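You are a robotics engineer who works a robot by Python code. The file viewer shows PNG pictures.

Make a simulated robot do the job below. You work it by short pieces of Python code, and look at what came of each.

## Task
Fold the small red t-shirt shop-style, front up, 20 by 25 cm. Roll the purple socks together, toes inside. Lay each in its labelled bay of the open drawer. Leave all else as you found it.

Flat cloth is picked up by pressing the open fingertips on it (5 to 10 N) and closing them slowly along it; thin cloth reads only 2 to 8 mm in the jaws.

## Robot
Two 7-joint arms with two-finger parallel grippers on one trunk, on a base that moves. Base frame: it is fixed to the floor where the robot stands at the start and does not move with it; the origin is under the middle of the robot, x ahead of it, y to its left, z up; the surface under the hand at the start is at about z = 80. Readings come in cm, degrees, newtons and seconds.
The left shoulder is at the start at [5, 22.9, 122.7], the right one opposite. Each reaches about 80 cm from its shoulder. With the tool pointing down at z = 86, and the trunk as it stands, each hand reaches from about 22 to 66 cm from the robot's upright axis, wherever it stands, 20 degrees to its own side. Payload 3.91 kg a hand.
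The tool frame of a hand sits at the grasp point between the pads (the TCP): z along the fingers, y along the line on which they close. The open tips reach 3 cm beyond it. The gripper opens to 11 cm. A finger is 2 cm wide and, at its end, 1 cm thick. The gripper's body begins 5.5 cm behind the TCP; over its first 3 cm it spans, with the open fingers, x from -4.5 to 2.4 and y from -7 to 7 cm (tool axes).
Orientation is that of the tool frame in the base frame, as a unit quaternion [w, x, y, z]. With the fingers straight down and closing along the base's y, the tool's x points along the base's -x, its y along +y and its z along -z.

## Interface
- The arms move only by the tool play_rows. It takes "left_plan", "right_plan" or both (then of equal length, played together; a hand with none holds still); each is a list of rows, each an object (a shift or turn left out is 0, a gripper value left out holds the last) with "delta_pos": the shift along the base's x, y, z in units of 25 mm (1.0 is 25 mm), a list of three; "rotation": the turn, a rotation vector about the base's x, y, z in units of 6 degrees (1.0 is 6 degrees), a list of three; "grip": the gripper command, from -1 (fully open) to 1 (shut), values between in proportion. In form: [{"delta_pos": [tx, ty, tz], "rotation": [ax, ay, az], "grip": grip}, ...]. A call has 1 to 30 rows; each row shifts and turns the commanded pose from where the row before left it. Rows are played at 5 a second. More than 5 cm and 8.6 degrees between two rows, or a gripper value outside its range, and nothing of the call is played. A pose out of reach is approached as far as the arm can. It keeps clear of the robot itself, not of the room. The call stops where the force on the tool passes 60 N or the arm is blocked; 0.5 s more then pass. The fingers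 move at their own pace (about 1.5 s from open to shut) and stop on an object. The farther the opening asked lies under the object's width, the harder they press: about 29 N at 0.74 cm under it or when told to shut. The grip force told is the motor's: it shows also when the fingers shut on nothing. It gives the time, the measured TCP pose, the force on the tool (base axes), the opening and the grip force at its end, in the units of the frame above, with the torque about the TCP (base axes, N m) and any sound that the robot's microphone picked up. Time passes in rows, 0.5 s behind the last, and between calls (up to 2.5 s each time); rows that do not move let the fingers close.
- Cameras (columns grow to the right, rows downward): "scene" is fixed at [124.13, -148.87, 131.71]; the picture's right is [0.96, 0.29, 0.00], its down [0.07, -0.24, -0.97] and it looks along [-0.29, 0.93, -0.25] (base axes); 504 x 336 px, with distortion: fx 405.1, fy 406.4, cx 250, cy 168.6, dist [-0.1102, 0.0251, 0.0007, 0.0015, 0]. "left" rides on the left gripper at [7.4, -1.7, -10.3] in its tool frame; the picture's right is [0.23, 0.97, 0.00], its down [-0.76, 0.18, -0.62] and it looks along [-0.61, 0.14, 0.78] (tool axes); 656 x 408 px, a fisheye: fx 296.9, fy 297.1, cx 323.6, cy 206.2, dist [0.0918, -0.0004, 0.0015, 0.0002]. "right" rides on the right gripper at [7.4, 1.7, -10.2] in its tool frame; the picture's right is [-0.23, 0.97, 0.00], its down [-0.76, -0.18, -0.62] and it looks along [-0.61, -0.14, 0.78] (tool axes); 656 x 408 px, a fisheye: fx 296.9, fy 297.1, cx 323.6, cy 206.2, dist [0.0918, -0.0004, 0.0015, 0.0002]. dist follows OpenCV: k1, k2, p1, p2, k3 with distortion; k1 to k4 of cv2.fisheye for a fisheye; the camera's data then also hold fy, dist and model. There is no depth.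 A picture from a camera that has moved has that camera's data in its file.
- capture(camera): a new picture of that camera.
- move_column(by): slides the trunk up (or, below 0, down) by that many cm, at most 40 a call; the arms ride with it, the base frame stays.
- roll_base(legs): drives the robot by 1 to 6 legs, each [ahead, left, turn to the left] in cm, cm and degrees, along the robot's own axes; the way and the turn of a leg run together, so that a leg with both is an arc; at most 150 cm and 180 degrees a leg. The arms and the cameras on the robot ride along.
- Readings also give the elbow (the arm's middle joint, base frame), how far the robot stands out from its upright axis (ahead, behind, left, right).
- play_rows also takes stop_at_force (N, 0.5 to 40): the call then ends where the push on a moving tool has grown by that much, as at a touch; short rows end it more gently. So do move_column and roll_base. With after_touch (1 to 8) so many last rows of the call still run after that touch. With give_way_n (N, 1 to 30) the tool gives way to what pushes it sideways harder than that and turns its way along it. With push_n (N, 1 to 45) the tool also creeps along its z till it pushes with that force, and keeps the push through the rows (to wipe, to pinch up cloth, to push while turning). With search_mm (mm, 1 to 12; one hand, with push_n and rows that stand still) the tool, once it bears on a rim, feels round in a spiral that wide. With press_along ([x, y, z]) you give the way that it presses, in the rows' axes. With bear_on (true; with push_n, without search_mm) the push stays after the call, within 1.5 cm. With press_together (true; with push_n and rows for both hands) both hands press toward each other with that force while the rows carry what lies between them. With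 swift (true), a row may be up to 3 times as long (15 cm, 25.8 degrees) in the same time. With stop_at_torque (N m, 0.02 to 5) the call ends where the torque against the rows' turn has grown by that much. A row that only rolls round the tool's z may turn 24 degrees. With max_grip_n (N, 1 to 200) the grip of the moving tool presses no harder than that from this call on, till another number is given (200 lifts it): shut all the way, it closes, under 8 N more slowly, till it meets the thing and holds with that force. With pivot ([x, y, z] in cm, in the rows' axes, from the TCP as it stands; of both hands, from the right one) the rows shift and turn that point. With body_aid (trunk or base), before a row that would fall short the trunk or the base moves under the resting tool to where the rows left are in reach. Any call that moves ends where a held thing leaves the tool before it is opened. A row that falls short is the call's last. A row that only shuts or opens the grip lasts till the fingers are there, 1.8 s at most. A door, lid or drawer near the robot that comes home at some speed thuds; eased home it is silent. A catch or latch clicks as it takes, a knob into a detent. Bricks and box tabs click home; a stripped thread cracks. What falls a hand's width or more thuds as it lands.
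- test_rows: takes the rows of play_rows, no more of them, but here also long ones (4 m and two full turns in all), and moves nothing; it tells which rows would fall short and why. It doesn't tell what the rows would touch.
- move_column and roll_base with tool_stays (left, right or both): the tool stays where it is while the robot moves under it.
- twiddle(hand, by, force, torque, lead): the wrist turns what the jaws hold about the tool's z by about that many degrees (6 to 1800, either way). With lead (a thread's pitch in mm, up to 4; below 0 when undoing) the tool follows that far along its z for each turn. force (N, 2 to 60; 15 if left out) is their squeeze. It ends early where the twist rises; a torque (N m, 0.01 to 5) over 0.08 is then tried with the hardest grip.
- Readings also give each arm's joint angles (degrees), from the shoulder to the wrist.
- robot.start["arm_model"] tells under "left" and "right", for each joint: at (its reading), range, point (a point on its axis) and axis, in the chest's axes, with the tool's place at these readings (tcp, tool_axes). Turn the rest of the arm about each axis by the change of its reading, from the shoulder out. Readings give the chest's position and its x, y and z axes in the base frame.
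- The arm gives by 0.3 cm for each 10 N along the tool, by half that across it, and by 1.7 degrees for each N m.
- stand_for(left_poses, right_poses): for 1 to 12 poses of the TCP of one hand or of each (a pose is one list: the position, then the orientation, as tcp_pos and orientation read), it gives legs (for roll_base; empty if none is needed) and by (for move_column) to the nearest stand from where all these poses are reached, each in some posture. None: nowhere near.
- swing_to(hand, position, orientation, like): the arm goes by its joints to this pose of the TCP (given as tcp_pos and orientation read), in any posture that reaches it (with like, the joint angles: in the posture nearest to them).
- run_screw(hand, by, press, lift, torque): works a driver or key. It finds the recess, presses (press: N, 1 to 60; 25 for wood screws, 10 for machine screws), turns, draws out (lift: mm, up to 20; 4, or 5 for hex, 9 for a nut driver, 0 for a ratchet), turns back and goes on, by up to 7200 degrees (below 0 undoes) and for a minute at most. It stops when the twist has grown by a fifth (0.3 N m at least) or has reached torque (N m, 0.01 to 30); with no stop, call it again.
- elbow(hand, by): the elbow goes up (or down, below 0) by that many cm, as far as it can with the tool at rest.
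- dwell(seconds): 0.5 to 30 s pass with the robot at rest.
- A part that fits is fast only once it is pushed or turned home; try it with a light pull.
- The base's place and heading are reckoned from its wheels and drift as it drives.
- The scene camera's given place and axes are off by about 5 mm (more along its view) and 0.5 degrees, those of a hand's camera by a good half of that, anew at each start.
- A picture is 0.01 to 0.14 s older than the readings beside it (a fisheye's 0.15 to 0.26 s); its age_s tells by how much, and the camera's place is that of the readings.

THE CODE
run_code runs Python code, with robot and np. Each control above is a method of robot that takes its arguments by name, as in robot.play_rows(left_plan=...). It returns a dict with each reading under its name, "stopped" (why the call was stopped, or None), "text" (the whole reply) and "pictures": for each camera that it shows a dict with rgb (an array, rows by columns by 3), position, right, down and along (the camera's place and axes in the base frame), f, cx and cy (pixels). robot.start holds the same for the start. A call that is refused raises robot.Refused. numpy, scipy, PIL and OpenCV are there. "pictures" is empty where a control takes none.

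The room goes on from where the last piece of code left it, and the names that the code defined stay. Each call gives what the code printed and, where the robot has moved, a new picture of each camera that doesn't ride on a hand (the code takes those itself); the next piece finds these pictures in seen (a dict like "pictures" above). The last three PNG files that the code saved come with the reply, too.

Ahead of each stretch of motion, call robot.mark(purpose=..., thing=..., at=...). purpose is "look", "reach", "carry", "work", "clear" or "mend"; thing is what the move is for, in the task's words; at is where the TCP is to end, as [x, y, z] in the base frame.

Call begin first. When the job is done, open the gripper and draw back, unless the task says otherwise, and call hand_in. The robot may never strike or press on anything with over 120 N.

Request:
begin()

```text
The code runs in /workdir/runs/start0.
time: 0.0
left_tcp_pos: [51.8, 25.5, 94.41]
left_orientation: [0.002, 0.001, 1.0, -0.001]
left_force: [0.0, 0.0, 0.0]
left_ft_torque: [0.0, 0.0, 0.0]
left_gripper_width: 11.01
left_grip_force: 0.2
left_joint angles: [42.9, -19.1, 28.5, 84.9, -35.9, -114.7, -27.5]
left_elbow: [26.4, 13.69, 102.3]
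right_tcp_pos: [38.1, -16.06, 96.12]
right_orientation: [-0.003, -0.002, 1.0, 0.0]
right_force: [0.0, 0.0, 0.0]
right_ft_torque: [0.0, 0.0, 0.0]
right_gripper_width: 11.01
right_grip_force: 0.0
right_joint angles: [48.4, 39.8, -56.2, 118.2, 64.3, -107.4, 64.8]
right_elbow: [24.29, -41.5, 107.09]
trunk travel left (down, up): [-44.7, 5.6]
robot x, y, heading: [0.17, 0.2, -0.1]
stands out: [56.0, 30.0, 33.0, 48.0]
chest position: [0.01, -0.01, 122.74]
chest axes: [[1.0, 0.0, 0.0], [0.0, 1.0, 0.0], [0.0, 0.0, 1.0]]
at 0 s; pictures: scene
```

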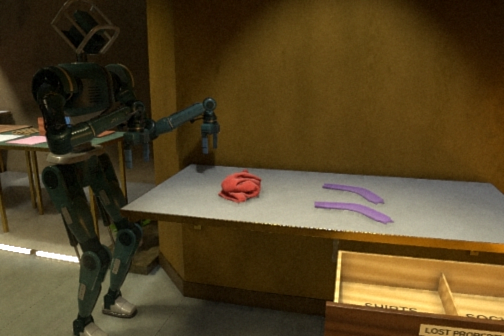

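```python
from PIL import Image
import cv2, json
def show(k,v,d=0):
    if isinstance(v,dict):
        for a,b in v.items(): show(k+'.'+str(a),b)
    elif isinstance(v,np.ndarray) and v.size>30: print(k,v.shape)
    else: print(k,v)
show('start',robot.start)
def cap(c,name=None,sc=2):
    r=robot.capture(camera=c)
    p=r['pictures'][c]
    im=Image.fromarray(p['rgb'])
    im=im.resize((int(im.width*sc),int(im.height*sc)),Image.LANCZOS)
    im.save((name or c)+'.png')
    return p
S0=cap('scene',sc=3);L0=cap('left');R0=cap('right')
show('L0',L0)
```

```text
start.stopped None
start.text time: 0.0
left_tcp_pos: [51.8, 25.5, 94.41]
left_orientation: [0.002, 0.001, 1.0, -0.001]
left_force: [0.0, 0.0, 0.0]
left_ft_torque: [0.0, 0.0, 0.0]
left_gripper_width: 11.01
left_grip_force: 0.2
left_joint angles: [42.9, -19.1, 28.5, 84.9, -35.9, -114.7, -27.5]
left_elbow: [26.4, 13.69, 102.3]
right_tcp_pos: [38.1, -16.06, 96.12]
right_orientation: [-0.003, -0.002, 1.0, 0.0]
right_force: [0.0, 0.0, 0.0]
right_ft_torque: [0.0, 0.0, 0.0]
right_gripper_width: 11.01
right_grip_force: 0.0
right_joint angles: [48.4, 39.8, -56.2, 118.2, 64.3, -107.4, 64.8]
right_elbow: [24.29, -41.5, 107.09]
trunk travel left (down, up): [-44.7, 5.6]
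robot x, y, heading: [0.17, 0.2, -0.1]
stands out: [56.0, 30.0, 33.0, 48.0]
chest position: [0.01, -0.01, 122.74]
chest axes: [[1.0, 0.0, 0.0], [0.0, 1.0, 0.0], [0.0, 0.0, 1.0]]
start.time 0.0
start.left_tcp_pos [51.8, 25.5, 94.41]
start.left_orientation [0.002, 0.001, 1.0, -0.001]
start.left_force [0.0, 0.0, 0.0]
start.left_ft_torque [0.0, 0.0, 0.0]
start.left_gripper_width 11.01
start.left_grip_force 0.2
start.left_joint angles [42.9, -19.1, 28.5, 84.9, -35.9, -114.7, -27.5]
start.left_elbow [26.4, 13.69, 102.3]
start.right_tcp_pos [38.1, -16.06, 96.12]
start.right_orientation [-0.003, -0.002, 1.0, 0.0]
start.right_force [0.0, 0.0, 0.0]
start.right_ft_torque [0.0, 0.0, 0.0]
start.right_gripper_width 11.01
start.right_grip_force 0.0
start.right_joint angles [48.4, 39.8, -56.2, 118.2, 64.3, -107.4, 64.8]
start.right_elbow [24.29, -41.5, 107.09]
start.trunk travel left (down, up) [-44.7, 5.6]
start.robot x, y, heading [0.17, 0.2, -0.1]
start.stands out [56.0, 30.0, 33.0, 48.0]
start.chest position [0.01, -0.01, 122.74]
start.chest axes [[1.0, 0.0, 0.0], [0.0, 1.0, 0.0], [0.0, 0.0, 1.0]]
start.pictures.scene.position [ 124.13 -148.87  131.71]
start.pictures.scene.right [0.9556 0.2945 0.    ]
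start.pictures.scene.down [ 0.0739 -0.2399 -0.968 ]
start.pictures.scene.along [-0.2851  0.925  -0.251 ]
start.pictures.scene.f 405.1
start.pictures.scene.cx 250.0
start.pictures.scene.cy 168.6
start.pictures.scene.fy 406.4
start.pictures.scene.dist [-0.1102  0.0251  0.0007  0.0015  0.    ]
start.pictures.scene.model radial
start.pictures.scene.age_s 0.038
start.pictures.scene.rgb (336, 504, 3)
start.pictures.right.position [ 30.85 -14.46 106.41]
start.pictures.right.right [ 0.2238  0.9747 -0.0012]
start.pictures.right.down [ 0.766  -0.1751  0.6185]
start.pictures.right.along [ 0.6026 -0.1393 -0.7858]
start.pictures.right.f 296.9
start.pictures.right.cx 323.6
start.pictures.right.cy 206.2
start.pictures.right.fy 297.1
start.pictures.right.dist [ 0.0918 -0.0004  0.0015  0.0002]
start.pictures.right.model fisheye
start.pictures.right.age_s 0.236
start.pictures.right.rgb (408, 656, 3)
start.pictures.left.position [ 44.43  23.86 104.67]
start.pictures.left.right [-0.2254  0.9742 -0.002 ]
start.pictures.left.down [0.7594 0.177  0.6262]
start.pictures.left.along [ 0.6104  0.1396 -0.7797]
start.pictures.left.f 296.9
start.pictures.left.cx 323.6
start.pictures.left.cy 206.2
start.pictures.left.fy 297.1
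start.pictures.left.dist [ 0.0918 -0.0004  0.0015  0.0002]
start.pictures.left.model fisheye
start.pictures.left.age_s 0.242
start.pictures.left.rgb (408, 656, 3)
start.arm_model.left.at [42.92, -19.08, 28.49, 84.87, -35.93, -114.73, -27.54]
start.arm_model.left.range [[-66.0, 170.0], [-23.0, 147.0], [-147.0, 147.0], [2.0, 144.0], [-164.0, 164.0], [-115.0, 115.0], [-172.0, 172.0]]
start.arm_model.left.point [[5.0, 16.46, 0.0], [5.0, 22.9, 0.0], [10.98, 19.86, -6.44], [26.45, 13.67, -20.49], [35.32, 16.97, -17.92], [51.73, 25.53, -9.34], [51.75, 25.52, -14.84]]
start.arm_model.left.axis [[0.0, -1.0, 0.0], [0.7323, 0.0, 0.6809], [-0.6435, 0.3269, 0.6921], [0.1537, -0.8306, 0.5352], [-0.8044, -0.4198, -0.4204], [0.4612, -0.8873, 0.0034], [-0.0036, 0.002, 1.0]]
start.arm_model.left.slides [False, False, False, False, False, False, False]
start.arm_model.left.tcp [51.8, 25.49, -28.34]
start.arm_model.left.tool_axes [[-1.0, 0.0012, -0.0036], [0.0012, 1.0, -0.002], [0.0036, -0.002, -1.0]]
start.arm_model.right.at [48.39, 39.83, -56.17, 118.2, 64.28, -107.44, 64.78]
start.arm_model.right.range [[-66.0, 170.0], [-23.0, 147.0], [-147.0, 147.0], [2.0, 144.0], [-164.0, 164.0], [-115.0, 115.0], [-172.0, 172.0]]
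start.arm_model.right.point [[5.0, -16.46, 0.0], [5.0, -22.9, 0.0], [10.34, -28.86, -4.74], [24.34, -41.48, -15.68], [29.96, -33.7, -13.68], [38.22, -16.06, -7.63], [38.19, -16.06, -13.13]]
start.arm_model.right.axis [[0.0, -1.0, 0.0], [-0.6641, 0.0, -0.7477], [0.5742, -0.6405, -0.51], [0.285, -0.4276, 0.8579], [0.405, 0.8649, 0.2965], [0.9064, -0.4224, -0.0059], [-0.0067, -0.0005, -1.0]]
start.arm_model.right.slides [False, False, False, False, False, False, False]
start.arm_model.right.tcp [38.1, -16.07, -26.63]
start.arm_model.right.tool_axes [[-1.0, -0.0041, 0.0067], [-0.0041, 1.0, -0.0005], [-0.0067, -0.0005, -1.0]]
L0.position [ 44.43  23.86 104.67]
L0.right [-0.2254  0.9742 -0.002 ]
L0.down [0.7594 0.177  0.6262]
L0.along [ 0.6104  0.1396 -0.7797]
L0.f 296.9
L0.cx 323.6
L0.cy 206.2
L0.fy 297.1
L0.dist [ 0.0918 -0.0004  0.0015  0.0002]
L0.model fisheye
L0.age_s 0.242
L0.rgb (408, 656, 3)
at 0 s; pictures: scene.png, left.png, right.png
```

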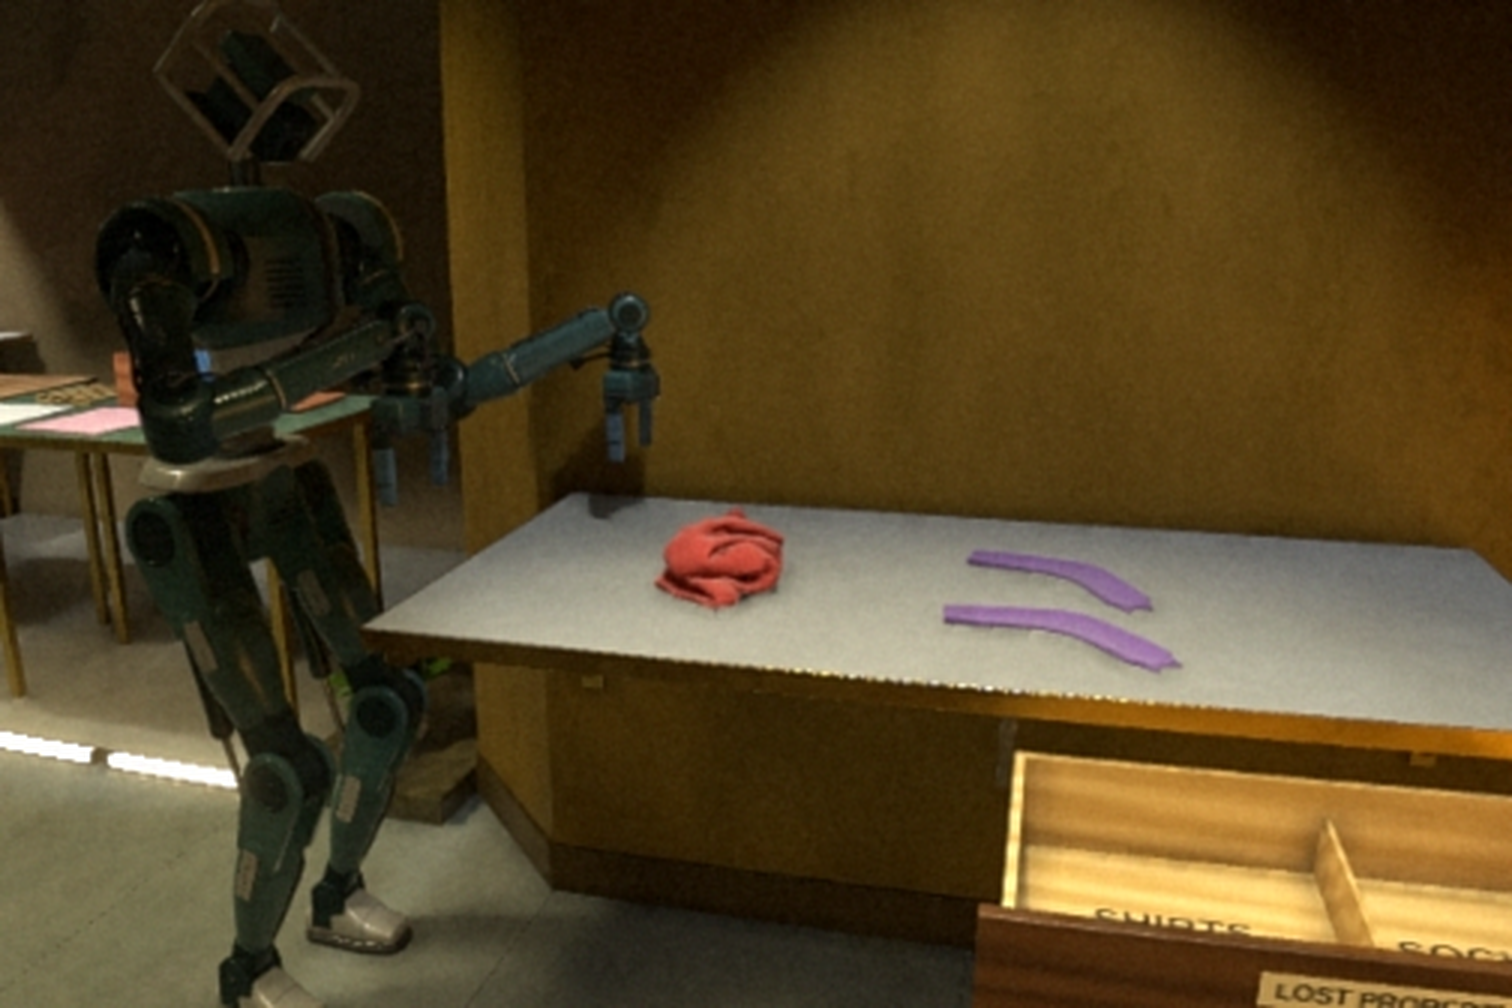

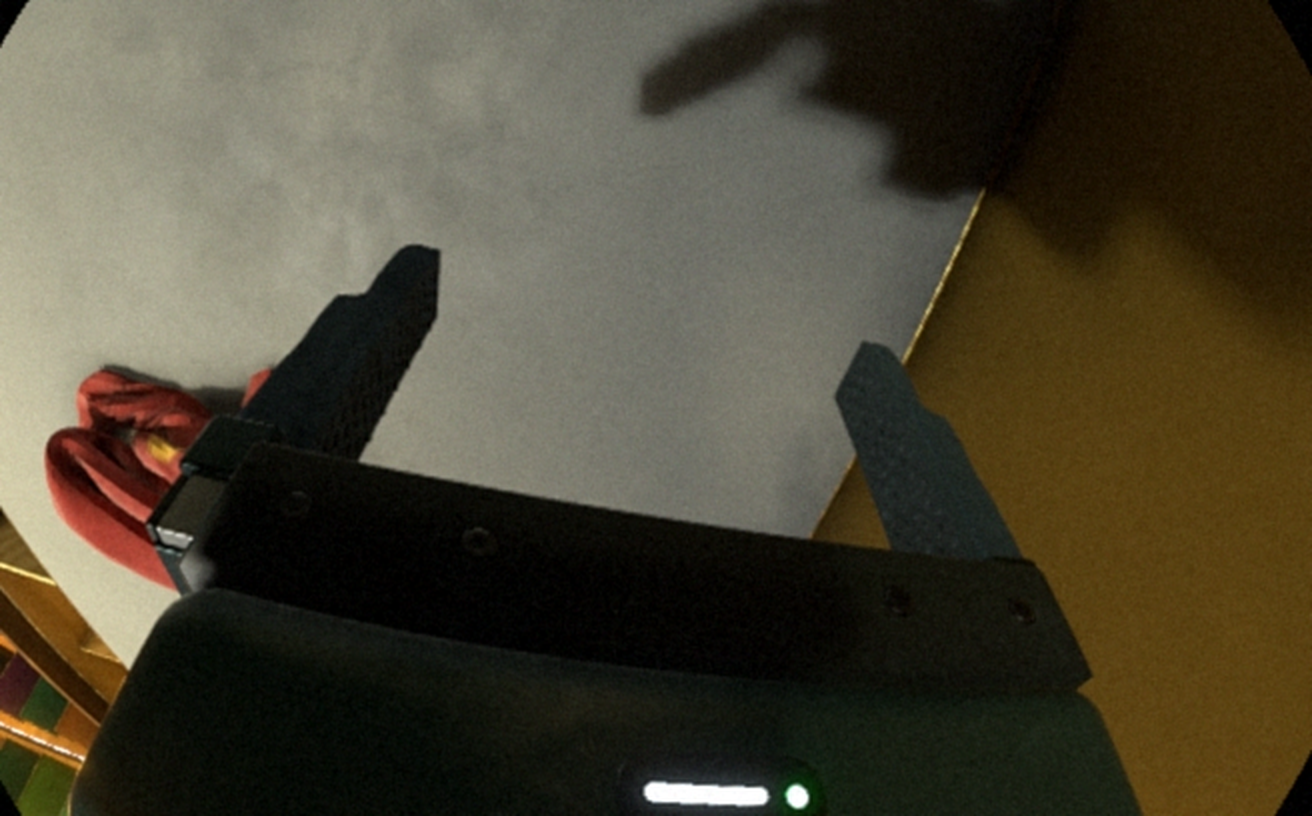

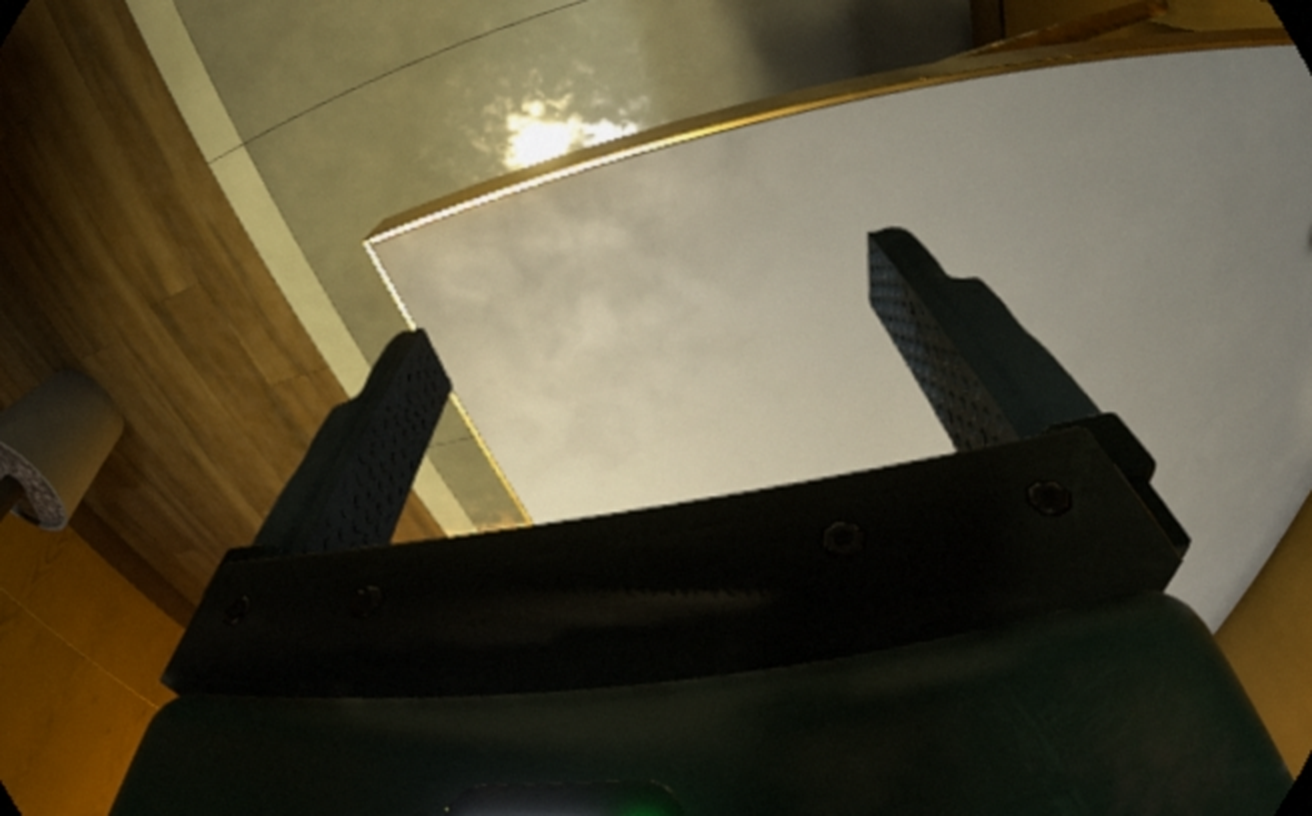

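```python
from scipy.spatial.transform import Rotation as Rot
def Km(p): return np.array([[p['f'],0,p['cx']],[0,p['fy'],p['cy']],[0,0,1.]])
def Rm(p): return np.array([p['right'],p['down'],p['along']],float)
def rays(p,uv):
    uv=np.array(uv,float).reshape(-1,1,2)
    if p['model']=='fisheye':
        K=Km(p);d=np.array(p['dist'],float)
        x=(uv[:,0,0]-K[0,2])/K[0,0];y=(uv[:,0,1]-K[1,2])/K[1,1]
        td=np.hypot(x,y);t=td.copy()
        for i in range(20):
            f=t*(1+d[0]*t**2+d[1]*t**4+d[2]*t**6+d[3]*t**8)-td
            t-=f/(1+3*d[0]*t**2+5*d[1]*t**4+7*d[2]*t**6+9*d[3]*t**8)
        s=np.sin(t)/np.maximum(td,1e-9)
        c=np.c_[x*s,y*s,np.cos(t)]
    else:
        n=cv2.undistortPoints(uv,Km(p),np.array(p['dist'],float)).reshape(-1,2)
        c=np.c_[n,np.ones(len(n))]
    r=c@Rm(p); return r/np.linalg.norm(r,axis=1)[:,None]
def hit(p,uv,z=80,sc=1):
    uv=(np.array(uv,float).reshape(-1,2)+.5)/sc-.5
    r=rays(p,uv);o=np.array(p['position'],float)
    return o+r*((z-o[2])/r[:,2])[:,None]
def proj(p,P):
    P=np.array(P,float).reshape(-1,3)
    c=(P-np.array(p['position']))@Rm(p).T
    K=Km(p);d=np.array(p['dist'],float)
    if p['model']=='fisheye':
        r=np.hypot(c[:,0],c[:,1]);t=np.arctan2(r,c[:,2])
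        td=t*(1+d[0]*t**2+d[1]*t**4+d[2]*t**6+d[3]*t**8)
        s=td/np.maximum(r,1e-9)
        uv=np.c_[K[0,0]*c[:,0]*s+K[0,2],K[1,1]*c[:,1]*s+K[1,2]]
        uv[t>1.4]=-1e4
        return uv
    x=c[:,0]/c[:,2];y=c[:,1]/c[:,2];r2=x*x+y*y
    k=1+d[0]*r2+d[1]*r2**2+d[4]*r2**3
    xd=x*k+2*d[2]*x*y+d[3]*(r2+2*x*x);yd=y*k+d[2]*(r2+2*y*y)+2*d[3]*x*y
    return np.c_[K[0,0]*xd+K[0,2],K[1,1]*yd+K[1,2]]
def tri(ps,uvs,scs):
    A=np.zeros((3,3));b=np.zeros(3)
    for p,uv,sc in zip(ps,uvs,scs):
        r=rays(p,(np.array(uv,float)+.5)/sc-.5)[0];M=np.eye(3)-np.outer(r,r);A+=M;b+=M@np.array(p['position'])
    return np.linalg.solve(A,b)
np.set_printoptions(precision=2,suppress=True,linewidth=150)
print('table',hit(S0,[(362,628),(572,493),(1472,549),(1510,729),(900,683)],80,3))
print('R corner',hit(R0,[(366,243),(530,522),(1280,46)],80,2))
print(tri([S0,R0],[(362,628),(366,243)],[3,2]))
print('shirt',hit(S0,[(657,585),(717,608),(780,585),(783,560),(737,525)],80,3))
print('socks',hit(S0,[(945,606),(945,622),(1070,620),(1180,665),(1155,670),(970,552),(968,564),(1070,568),(1152,608),(1130,611)],80,3))
for z in (60,65,70): print(z,hit(S0,[(1017,753),(1005,903),(980,904),(1330,820),(1370,945),(1510,792)],z,3))
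def ortho(p,x0,x1,y0,y1,z=80,s=10,name='ortho',grid=5):
    # picture: x to the right, y up
    xs=np.arange(x0,x1,1/s);ys=np.arange(y1,y0,-1/s)
    X,Y=np.meshgrid(xs,ys)
    uv=proj(p,np.c_[X.ravel(),Y.ravel(),np.full(X.size,z)]).astype(np.float32)
    im=cv2.remap(p['rgb'],uv[:,0].reshape(X.shape),uv[:,1].reshape(X.shape),cv2.INTER_CUBIC)
    raw=im.copy()
    if grid:
        ov=im.copy()
        for x in np.arange(np.ceil(x0/grid)*grid,x1,grid):
            u=int(round((x-x0)*s));cv2.line(ov,(u,0),(u,im.shape[0]),(0,255,255),1)
        for y in np.arange(np.ceil(y0/grid)*grid,y1,grid):
            v=int(round((y1-y)*s));cv2.line(ov,(0,v),(im.shape[1],v),(0,255,255),1)
        im=cv2.addWeighted(im,.75,ov,.25,0)
        for x in np.arange(np.ceil(x0/grid)*grid,x1,grid):
            cv2.putText(im,'%g'%x,(int((x-x0)*s)+2,12),0,.4,(0,255,255),1)
        for y in np.arange(np.ceil(y0/grid)*grid,y1,grid):
            cv2.putText(im,'%g'%y,(2,int((y1-y)*s)-2),0,.4,(0,255,255),1)
    if name: Image.fromarray(im).save(name+'.png')
    return raw
ortho(S0,20,190,-50,60,s=8,grid=10);
```

```text
table [[ 36.9  -29.36  80.  ]
 [ 32.1   41.64  80.  ]
 [179.42  49.92  80.  ]
 [165.97 -21.53  80.  ]
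 [103.4  -26.46  80.  ]]
R corner [[ 37.64 -30.28  80.  ]
 [ 58.47 -28.99  80.  ]
 [ 35.06  17.7   80.  ]]
[ 37.51 -30.12  80.33]
shirt [[65.61 -2.44 80.  ]
 [76.43 -8.94 80.  ]
 [81.59  2.51 80.  ]
 [78.86 13.76 80.  ]
 [66.66 29.96 80.  ]]
socks [[104.36   0.41  80.  ]
 [105.25  -5.63  80.  ]
 [120.26  -0.42  80.  ]
 [133.23 -12.34  80.  ]
 [130.43 -14.7   80.  ]
 [104.37  25.79  80.  ]
 [104.86  19.66  80.  ]
 [119.15  21.96  80.  ]
 [130.35   7.27  80.  ]
 [127.57   5.25  80.  ]]
60 [[114.66   1.73  60.  ]
 [116.82 -34.67  60.  ]
 [114.31 -35.58  60.  ]
 [152.88  -6.62  60.  ]
 [153.23 -32.91  60.  ]
 [176.67   6.75  60.  ]]
65 [[115.32  -8.77  65.  ]
 [117.33 -42.63  65.  ]
 [114.99 -43.47  65.  ]
 [150.88 -16.54  65.  ]
 [151.2  -41.    65.  ]
 [173.01  -4.1   65.  ]]
70 [[115.98 -19.28  70.  ]
 [117.84 -50.59  70.  ]
 [115.68 -51.37  70.  ]
 [148.87 -26.45  70.  ]
 [149.18 -49.08  70.  ]
 [169.34 -14.95  70.  ]]
at 0 s; pictures: ortho.png
```

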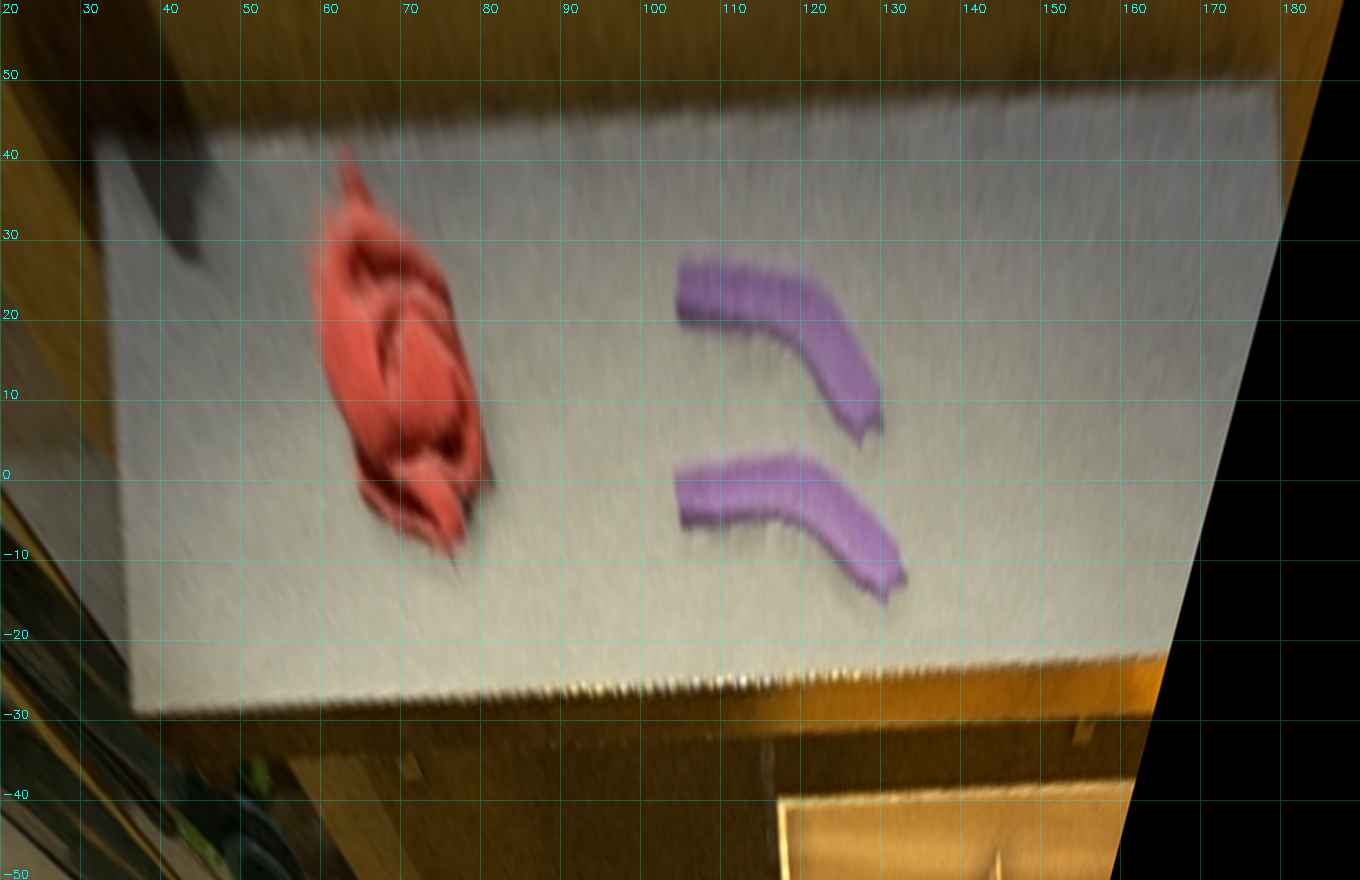

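```python
print('cyl',hit(R0,[(95,395),(122,425),(60,375)],0,2))
print('wall base',hit(S0,[(552,888),(480,790),(975,945),(440,822)],0,3))
def hity(p,uv,y,sc):
    r=rays(p,(np.array(uv,float).reshape(-1,2)+.5)/sc-.5);o=np.array(p['position'])
    return o+r*((y-o[1])/r[:,1])[:,None]
print('right leg',hity(S0,[(325,775),(220,520),(270,640),(320,1000),(130,520)],-11,3))
print('pelvis/chest',hity(S0,[(310,445),(335,280),(360,90),(235,10)],0,3))
print('left foot',hit(S0,[(410,940),(310,940)],0,3))
ortho(R0,-20,160,-190,0,z=0,s=5,grid=20,name='floor');
# average several scene pictures
def capavg(c,n=6):
    ps=[robot.capture(camera=c)['pictures'][c] for i in range(n)]
    p=dict(ps[-1]);p['rgb']=np.mean([q['rgb'] for q in ps],0).astype(np.uint8);return p
def crop(p,u0,u1,v0,v1,sc=4,name='crop',gam=1.0):
    a=p['rgb'][v0:v1,u0:u1]
    a=(255*(a/255.)**gam).astype(np.uint8)
    Image.fromarray(a).resize((int((u1-u0)*sc),int((v1-v0)*sc)),Image.LANCZOS).save(name+'.png')
crop(S0,200,280,155,215,12,'heap')
crop(L0,0,160,160,320,6,'heapL',0.7)
print(robot.capture(camera='scene')['time'] if 'time' in robot.capture(camera='scene') else '')
```

```text
cyl [[  71.39 -184.07    0.  ]
 [  82.91 -182.5     0.  ]
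 [  62.   -192.71    0.  ]]
wall base [[ 24.83  40.04   0.  ]
 [ -8.97  71.94   0.  ]
 [106.88  45.51   0.  ]
 [ -9.98  56.01   0.  ]]
right leg [[ 14.23 -11.    47.44]
 [  0.03 -11.    86.1 ]
 [  6.85 -11.    68.24]
 [  7.78 -11.     5.64]
 [-17.55 -11.    84.69]]
pelvis/chest [[  8.89   0.    95.6 ]
 [ 15.63   0.   120.13]
 [ 21.77   0.   146.21]
 [  1.31   0.   158.29]]
left foot [[ 7.69 15.68  0.  ]
 [-9.88  9.43  0.  ]]
at 0 s; pictures: floor.png, heap.png, heapL.png
```

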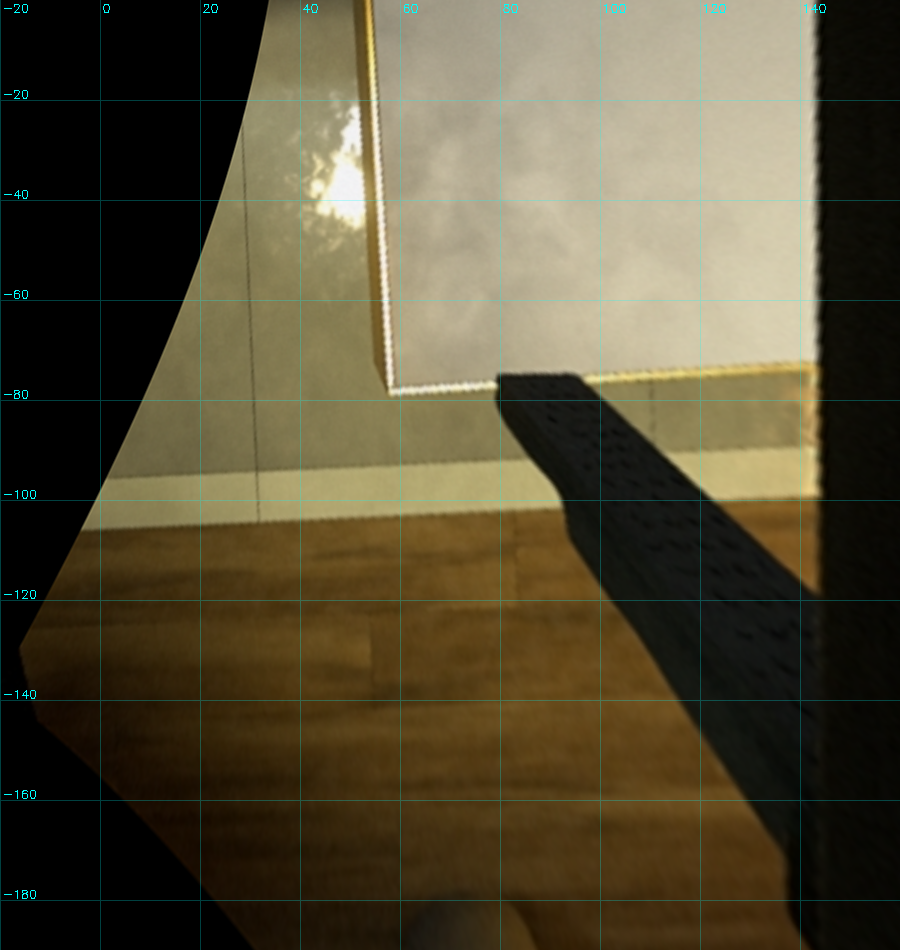

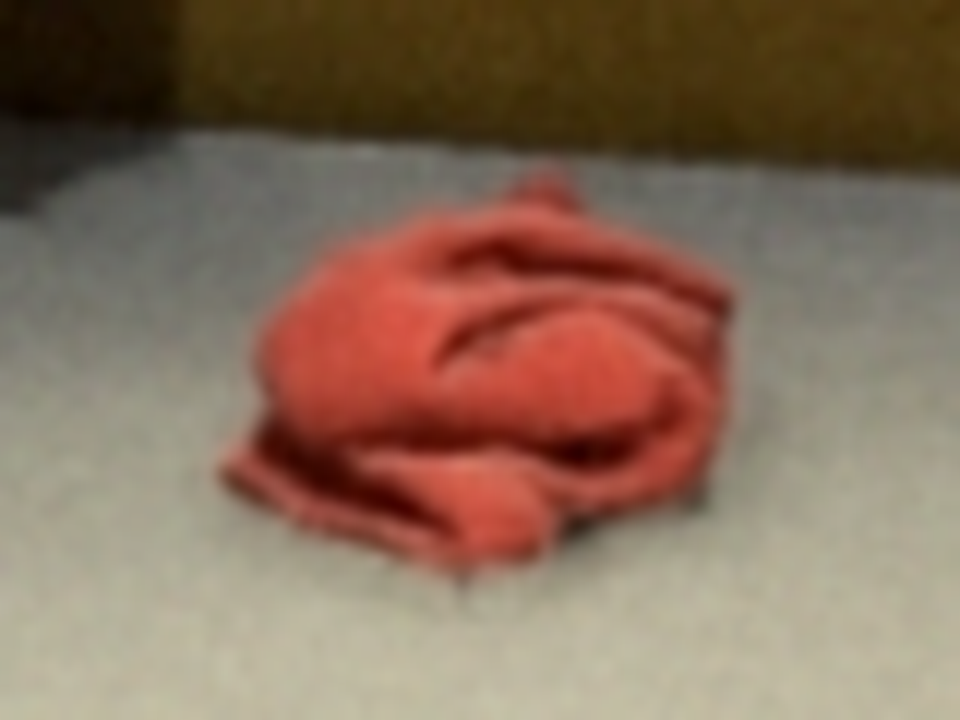

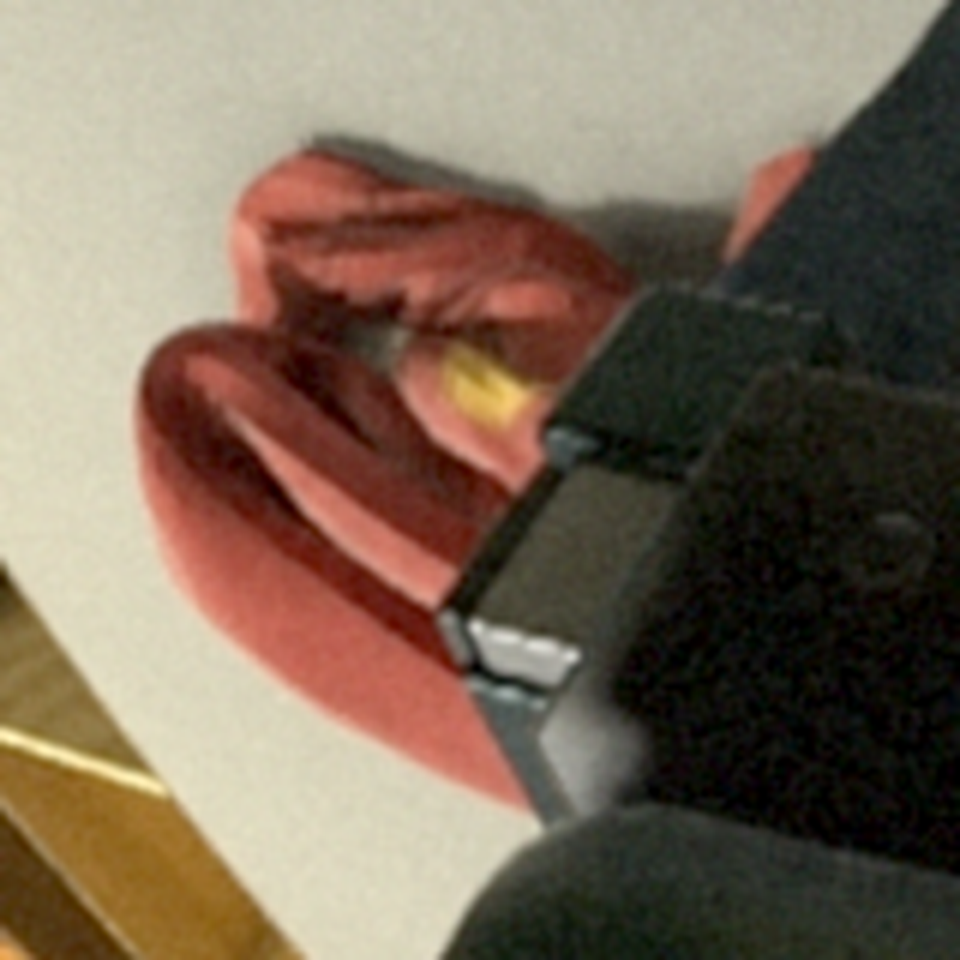

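```python
from scipy.spatial.transform import Slerp
TH=np.radians(3.5);O=np.array([37.5,-30.1,0.])
RW=Rot.from_rotvec([0,0,TH])
def w2b(p): return RW.apply(np.array(p,float))+O
def b2w(p): return RW.inv().apply(np.array(p,float)-O)
def q2R(q): return Rot.from_quat([q[1],q[2],q[3],q[0]])
def R2q(R):
    q=R.as_quat();return [float(q[3]),float(q[0]),float(q[1]),float(q[2])]
DOWN=Rot.from_matrix(np.array([[-1,0,0],[0,1,0],[0,0,-1.]]))
def ori(yaw=0,tilt=0,roll=0,spin=0,head=None):
    # heading 'yaw' (left +) from the way to the wall; tilt: fingers lean toward that heading; roll: fingers lean to the left; spin: about the tool's own axis (left + seen from above)
    h=TH+np.pi/2 if head is None else np.radians(head)
    return Rot.from_rotvec([0,0,h+np.radians(yaw)])*Rot.from_rotvec([np.radians(roll),0,0])*Rot.from_rotvec([0,-np.radians(tilt),0])*Rot.from_rotvec([0,0,np.radians(spin)])*DOWN
st=dict(robot.start)
GR={'left':-1.,'right':-1.}
def upd(r):
    global st
    for k,v in r.items():
        if k!='pictures': st[k]=v
    return r
def pos(h): return b2w(st[h+'_tcp_pos'])
def rot(h): return q2R(st[h+'_orientation'])
def gw(w): return float(np.clip(1-2*w/11.,-1,1))
def brief(r=None):
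    if r is not None and r.get('stopped'): print('STOPPED',r['stopped'])
    for h in ('left','right'):
        print(h,pos(h),'z-axis',RW.inv().apply(rot(h).apply([0,0,1])),'F',st[h+'_force'],'w',st[h+'_gripper_width'],'gf',st[h+'_grip_force'],'q',np.round(st[h+'_joint angles']).astype(int),'el',b2w(st[h+'_elbow']))
    b=st['robot x, y, heading'];print('t',st['time'],'base',b2w([b[0],b[1],0])[:2],round(b[2]-np.degrees(TH)-90,1),'chest z',st['chest position'][2])
    if r is not None:
        keys=('time','left_','right_','trunk travel','robot x','stands out','chest ')
        for l in r['text'].split('\n'):
            if not l.startswith(keys): print('  >',l)
def path(h,wps,ns,ease=True):
    # wps: list of (p in table frame or None, R or None, grip or None); ns: rows per segment
    P=[np.array(st[h+'_tcp_pos'],float)];Q=[rot(h)];G=[GR[h]]
    for w in wps:
        w=list(w)+[None]*(3-len(w))
        P.append(P[-1] if w[0] is None else w2b(w[0]));Q.append(Q[-1] if w[1] is None else w[1]);G.append(G[-1] if w[2] is None else w[2])
    T=np.r_[0,np.cumsum(ns)].astype(float);N=int(round(T[-1]))
    t=np.arange(N+1.)
    if ease and N>=4:
        wgt=np.ones(N);wgt[0]=wgt[-1]=.5;t=np.r_[0,np.cumsum(wgt)]/wgt.sum()*T[-1]
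    t=np.clip(t,0,T[-1])
    P=np.array(P);p=np.c_[[np.interp(t,T,P[:,i]) for i in range(3)]].T
    R=Slerp(T,Rot.concatenate(Q))(t);g=np.interp(t,T,G)
    return [dict(delta_pos=((p[i+1]-p[i])/2.5).tolist(),rotation=(np.degrees((R[i+1]*R[i].inv()).as_rotvec())/6).tolist(),grip=float(g[i+1])) for i in range(N)]
def seglen(h,wps,v,wv):
    p=np.array(st[h+'_tcp_pos'],float);R=rot(h);out=[]
    for w in wps:
        w=list(w)+[None]*(3-len(w))
        p2=p if w[0] is None else w2b(w[0]);R2=R if w[1] is None else w[1]
        out.append(max(np.linalg.norm(p2-p)/v,np.degrees((R2*R.inv()).magnitude())/wv,0.3));p,R=p2,R2
    return np.array(out)
def plans(L=None,R=None,v=3.5,wv=7.,ns=None,ease=True):
    hs={h:w for h,w in (('left',L),('right',R)) if w}
    segs={h:(np.array(ns,float) if ns is not None and len(ns)==len(w) else seglen(h,w,v,wv)) for h,w in hs.items()}
    if len(hs)==2 and len(L)==len(R):
        m=np.maximum(segs['left'],segs['right']);segs={h:m for h in hs}
    N=int(np.ceil(max(s.sum() for s in segs.values())-1e-6))
    if ns is None and ease and N>=3: N+=1
    return {h+'_plan':path(h,w,segs[h]*N/segs[h].sum(),ease) for h,w in hs.items()}
def play(pl,**kw):
    N=len(next(iter(pl.values())));k=int(np.ceil(N/30));c=int(np.ceil(N/k))
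    for i in range(0,N,c):
        r=upd(robot.play_rows(**{a:b[i:i+c] for a,b in pl.items()},**kw))
        for a,b in pl.items(): GR[a[:-5]]=b[i:i+c][-1].get('grip',GR[a[:-5]])
        if r['stopped']: break
    return r
def go(L=None,R=None,v=3.5,wv=7.,ns=None,ease=True,quiet=False,**kw):
    r=play(plans(L,R,v,wv,ns,ease),**kw)
    if not quiet: brief(r)
    return r
def test(L=None,R=None,v=4.5,wv=8.):
    pl=plans(L,R,v,wv,None,False)
    if len(next(iter(pl.values())))>30: pl=plans(L,R,v*3,wv*3,None,False)
    r=robot.test_rows(**pl);print(r['text']);return r
def mark(purpose,thing,at): robot.mark(purpose=purpose,thing=thing,at=[float(x) for x in w2b(at)])
Lp=b2w([42,20,108]);Rp=b2w([42,-17,108])
r=test(L=[(Lp,ori(-10,22,head=0))],R=[(Rp,ori(15,22,head=0))])
print(r.keys())
```

```text
left hand would fall short: row 1, 2, 3, 4 (row 1: the arm would meet the robot's body; short by 3.9 cm and 5.0 degrees; another posture of the arm reaches the last pose; with body_aid the robot looks for a place from which the rows are in reach)
dict_keys(['stopped', 'text', 'left hand would fall short', 'pictures'])
at 0 s; pictures: scene
```

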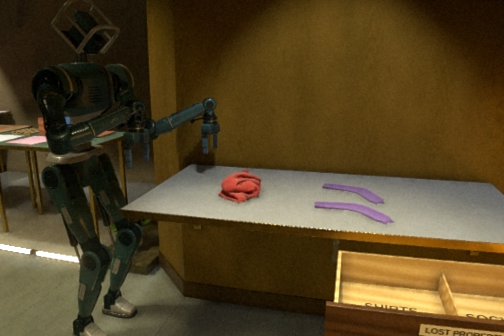

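```python
robot.mark(purpose='reach',thing='red t-shirt',at=[74,-12,96])
r=upd(robot.roll_base(legs=[[0,-31,0],[0,-62,93.6],[11,-34,0]]))
brief(r);print(st['robot x, y, heading'],st['stands out'])
L1=cap('left');R1=cap('right')
```

```text
left [10.47 22.64 94.42] z-axis [ 0.  0. -1.] F [-0.2, -0.1, -0.2] w 11.01 gf 0.0 q [  43  -19   28   85  -36 -115  -28] el [ 21.66  -2.95 102.3 ]
right [51.68  7.91 96.11] z-axis [ 0.   -0.01 -1.  ] F [0.0, 0.0, 0.1] w 11.01 gf 0.1 q [  48   40  -56  118   64 -107   65] el [ 76.75  -6.5  107.1 ]
t 12.0 base [ 34.51 -29.67] -1.3 chest z 122.75
  > cut short: leg 2
[73.76, -57.61, 92.2] [56.0, 30.0, 33.0, 48.0]
at 12 s; pictures: scene, left.png, right.png
```

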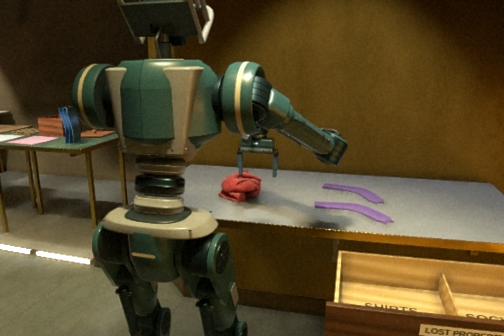

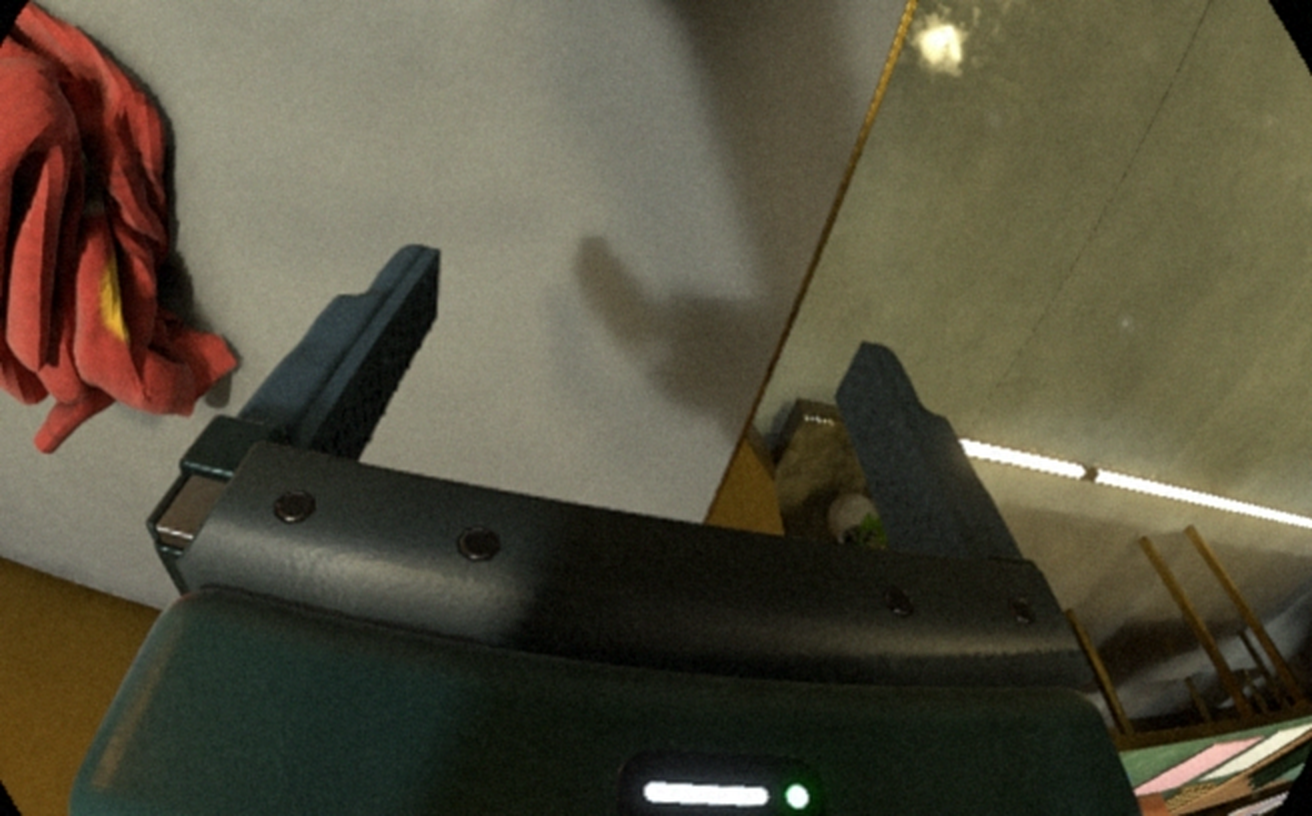

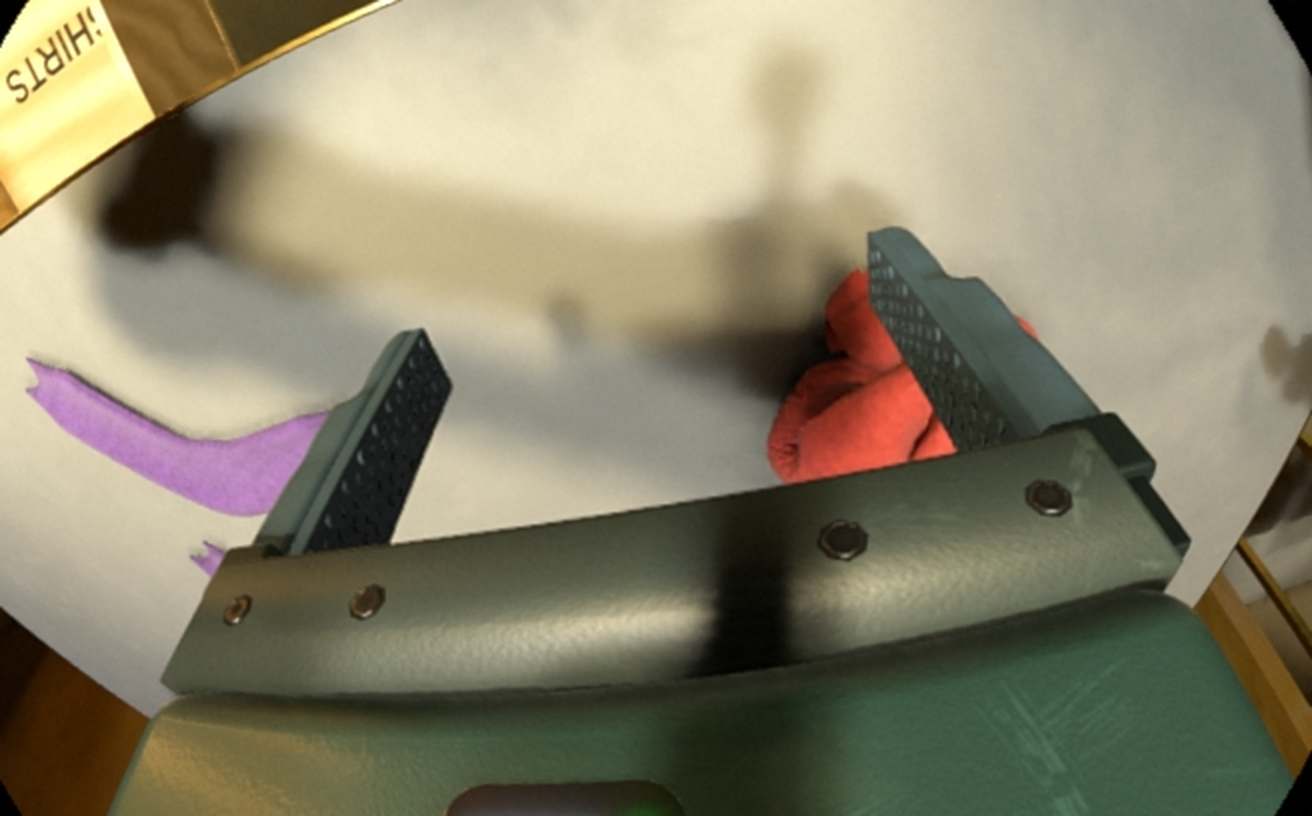

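```python
print(r['text'])
def hw(p,uv,z=80,sc=1): return b2w(hit(p,uv,z,sc))
print('left edge',hw(L1,[(908,5),(800,290),(706,520)],80,2))
print('back edge',hw(L1,[(2,557),(158,608)],80,2),hw(R1,[(2,607),(148,716)],80,2))
print('front edge',hw(R1,[(395,3),(235,78),(3,234)],80,2))
print('left edge R',hw(R1,[(1308,415),(1195,603)],80,2))
from scipy.optimize import least_squares
AM=robot.start['arm_model']
def fk(h,q):
    m=AM[h];R=np.eye(3);t=np.zeros(3);el=None;wr=None
    for i in range(7):
        a=np.array(m['axis'][i]);a=a/np.linalg.norm(a);p=np.array(m['point'][i])
        if i==3: el=R@p+t
        if i==5: wr=R@p+t
        Ri=Rot.from_rotvec(a*np.radians(q[i]-m['at'][i])).as_matrix()
        t=R@(p-Ri@p)+t;R=R@Ri
    return R@np.array(m['tcp'])+t,Rot.from_matrix(R@np.array(m['tool_axes']).T),el,wr
def chest():
    return np.array(st['chest position']),Rot.from_matrix(np.array(st['chest axes']).T)
def ik(h,p,R,q0=None,ch=None,elw=None):
    c,Rc=ch or chest();pt=Rc.inv().apply(w2b(p)-c);Rt=Rc.inv()*R
    rg=np.array(AM[h]['range']);q0=np.array(st[h+'_joint angles'] if q0 is None else q0,float)
    def f(q):
        a,b,e,w=fk(h,q);return np.r_[a-pt,(b*Rt.inv()).as_rotvec()*20,(q-q0)*0.002]
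    s=least_squares(f,np.clip(q0,rg[:,0]+2.1,rg[:,1]-2.1),bounds=(rg[:,0]+2,rg[:,1]-2))
    a,b,e,w=fk(h,s.x)
    return s.x.round(0),round(float(np.linalg.norm(s.fun[:6])),2),b2w(Rc.apply(e)+c)
for h in ('left','right'):
    a,b,e,w=fk(h,st[h+'_joint angles']);c,Rc=chest();print(h,Rc.apply(a)+c,st[h+'_tcp_pos'])
qL=[48,40,-56,118,64,-107,65]
for sg in ([1,1,1,1,1,1,1],[1,1,-1,1,-1,1,-1],[1,1,1,1,-1,1,-1],[1,1,-1,1,1,1,1]):
    print(sg,fk('left',np.array(qL)*sg)[0])
def orthow(p,u0,u1,v0,v1,z=80,s=15,name='ortho',grid=5,gam=1.0,mask=True):
    xs=np.arange(u0,u1,1/s);ys=np.arange(v1,v0,-1/s)
    X,Y=np.meshgrid(xs,ys)
    uv=proj(p,w2b(np.c_[X.ravel(),Y.ravel(),np.full(X.size,z)])).astype(np.float32)
    im=cv2.remap(p['rgb'],uv[:,0].reshape(X.shape),uv[:,1].reshape(X.shape),cv2.INTER_CUBIC)
    im=(255*(im/255.)**gam).astype(np.uint8);raw=im.copy()
    if grid:
        ov=im.copy()
        for x in np.arange(np.ceil(u0/grid)*grid,u1,grid):
            u=int(round((x-u0)*s));cv2.line(ov,(u,0),(u,im.shape[0]),(0,255,255),1)
        for y in np.arange(np.ceil(v0/grid)*grid,v1,grid):
            v=int(round((v1-y)*s));cv2.line(ov,(0,v),(im.shape[1],v),(0,255,255),1)
        im=cv2.addWeighted(im,.8,ov,.2,0)
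        for x in np.arange(np.ceil(u0/grid)*grid,u1,grid):
            cv2.putText(im,'%g'%x,(int((x-u0)*s)+2,14),0,.5,(0,0,255),2)
        for y in np.arange(np.ceil(v0/grid)*grid,v1,grid):
            cv2.putText(im,'%g'%y,(2,int((v1-y)*s)-2),0,.5,(0,0,255),2)
    if name: Image.fromarray(im).save(name+'.png')
    return raw
orthow(L1,15,60,10,60,z=82,s=18);
```

```text
time: 12.0
left_tcp_pos: [46.57, -6.86, 94.42]
left_orientation: [-0.002, 0.719, -0.695, -0.001]
left_force: [-0.2, -0.1, -0.2]
left_ft_torque: [0.01, -0.02, 0.0]
left_gripper_width: 11.01
left_grip_force: 0.0
left_joint angles: [42.9, -19.1, 28.5, 84.9, -35.9, -114.7, -27.5]
left_elbow: [59.3, -31.72, 102.3]
right_tcp_pos: [88.6, -19.05, 96.11]
right_orientation: [0.002, 0.721, -0.693, 0.003]
right_force: [0.0, 0.0, 0.1]
right_ft_torque: [0.01, 0.0, 0.0]
right_gripper_width: 11.01
right_grip_force: 0.1
right_joint angles: [48.4, 39.8, -56.2, 118.2, 64.3, -107.4, 64.8]
right_elbow: [114.5, -31.9, 107.1]
trunk travel left (down, up): [-44.7, 5.6]
robot x, y, heading: [73.76, -57.61, 92.2]
stands out: [56.0, 30.0, 33.0, 48.0]
chest position: [73.89, -57.67, 122.75]
chest axes: [[-0.036, 0.9994, 0.0003], [-0.9994, -0.036, -0.0004], [-0.0003, -0.0003, 1.0]]
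cut short: leg 2
left edge [[ 2.37 13.01 80.  ]
 [ 2.63 26.02 80.  ]
 [ 2.78 42.41 80.  ]]
back edge [[72.79 68.65 80.  ]
 [50.64 68.85 80.  ]] [[148.53  31.65  80.  ]
 [147.74  60.76  80.  ]]
front edge [[59.83 -2.56 80.  ]
 [68.49 -2.7  80.  ]
 [90.23 -2.71 80.  ]]
left edge R [[ 2.74 34.26 80.  ]
 [ 3.28 61.38 80.  ]]
left [46.57 -6.81 94.41] [46.57, -6.86, 94.42]
right [ 88.55 -19.02  96.13] [88.6, -19.05, 96.11]
[1, 1, 1, 1, 1, 1, 1] [ 38.2   16.15 -26.84]
[1, 1, -1, 1, -1, 1, -1] [ 7.09 66.06  1.17]
[1, 1, 1, 1, -1, 1, -1] [47.59 30.15  1.13]
[1, 1, -1, 1, 1, 1, 1] [33.92 52.06 13.44]
at 12 s; pictures: ortho.png
```

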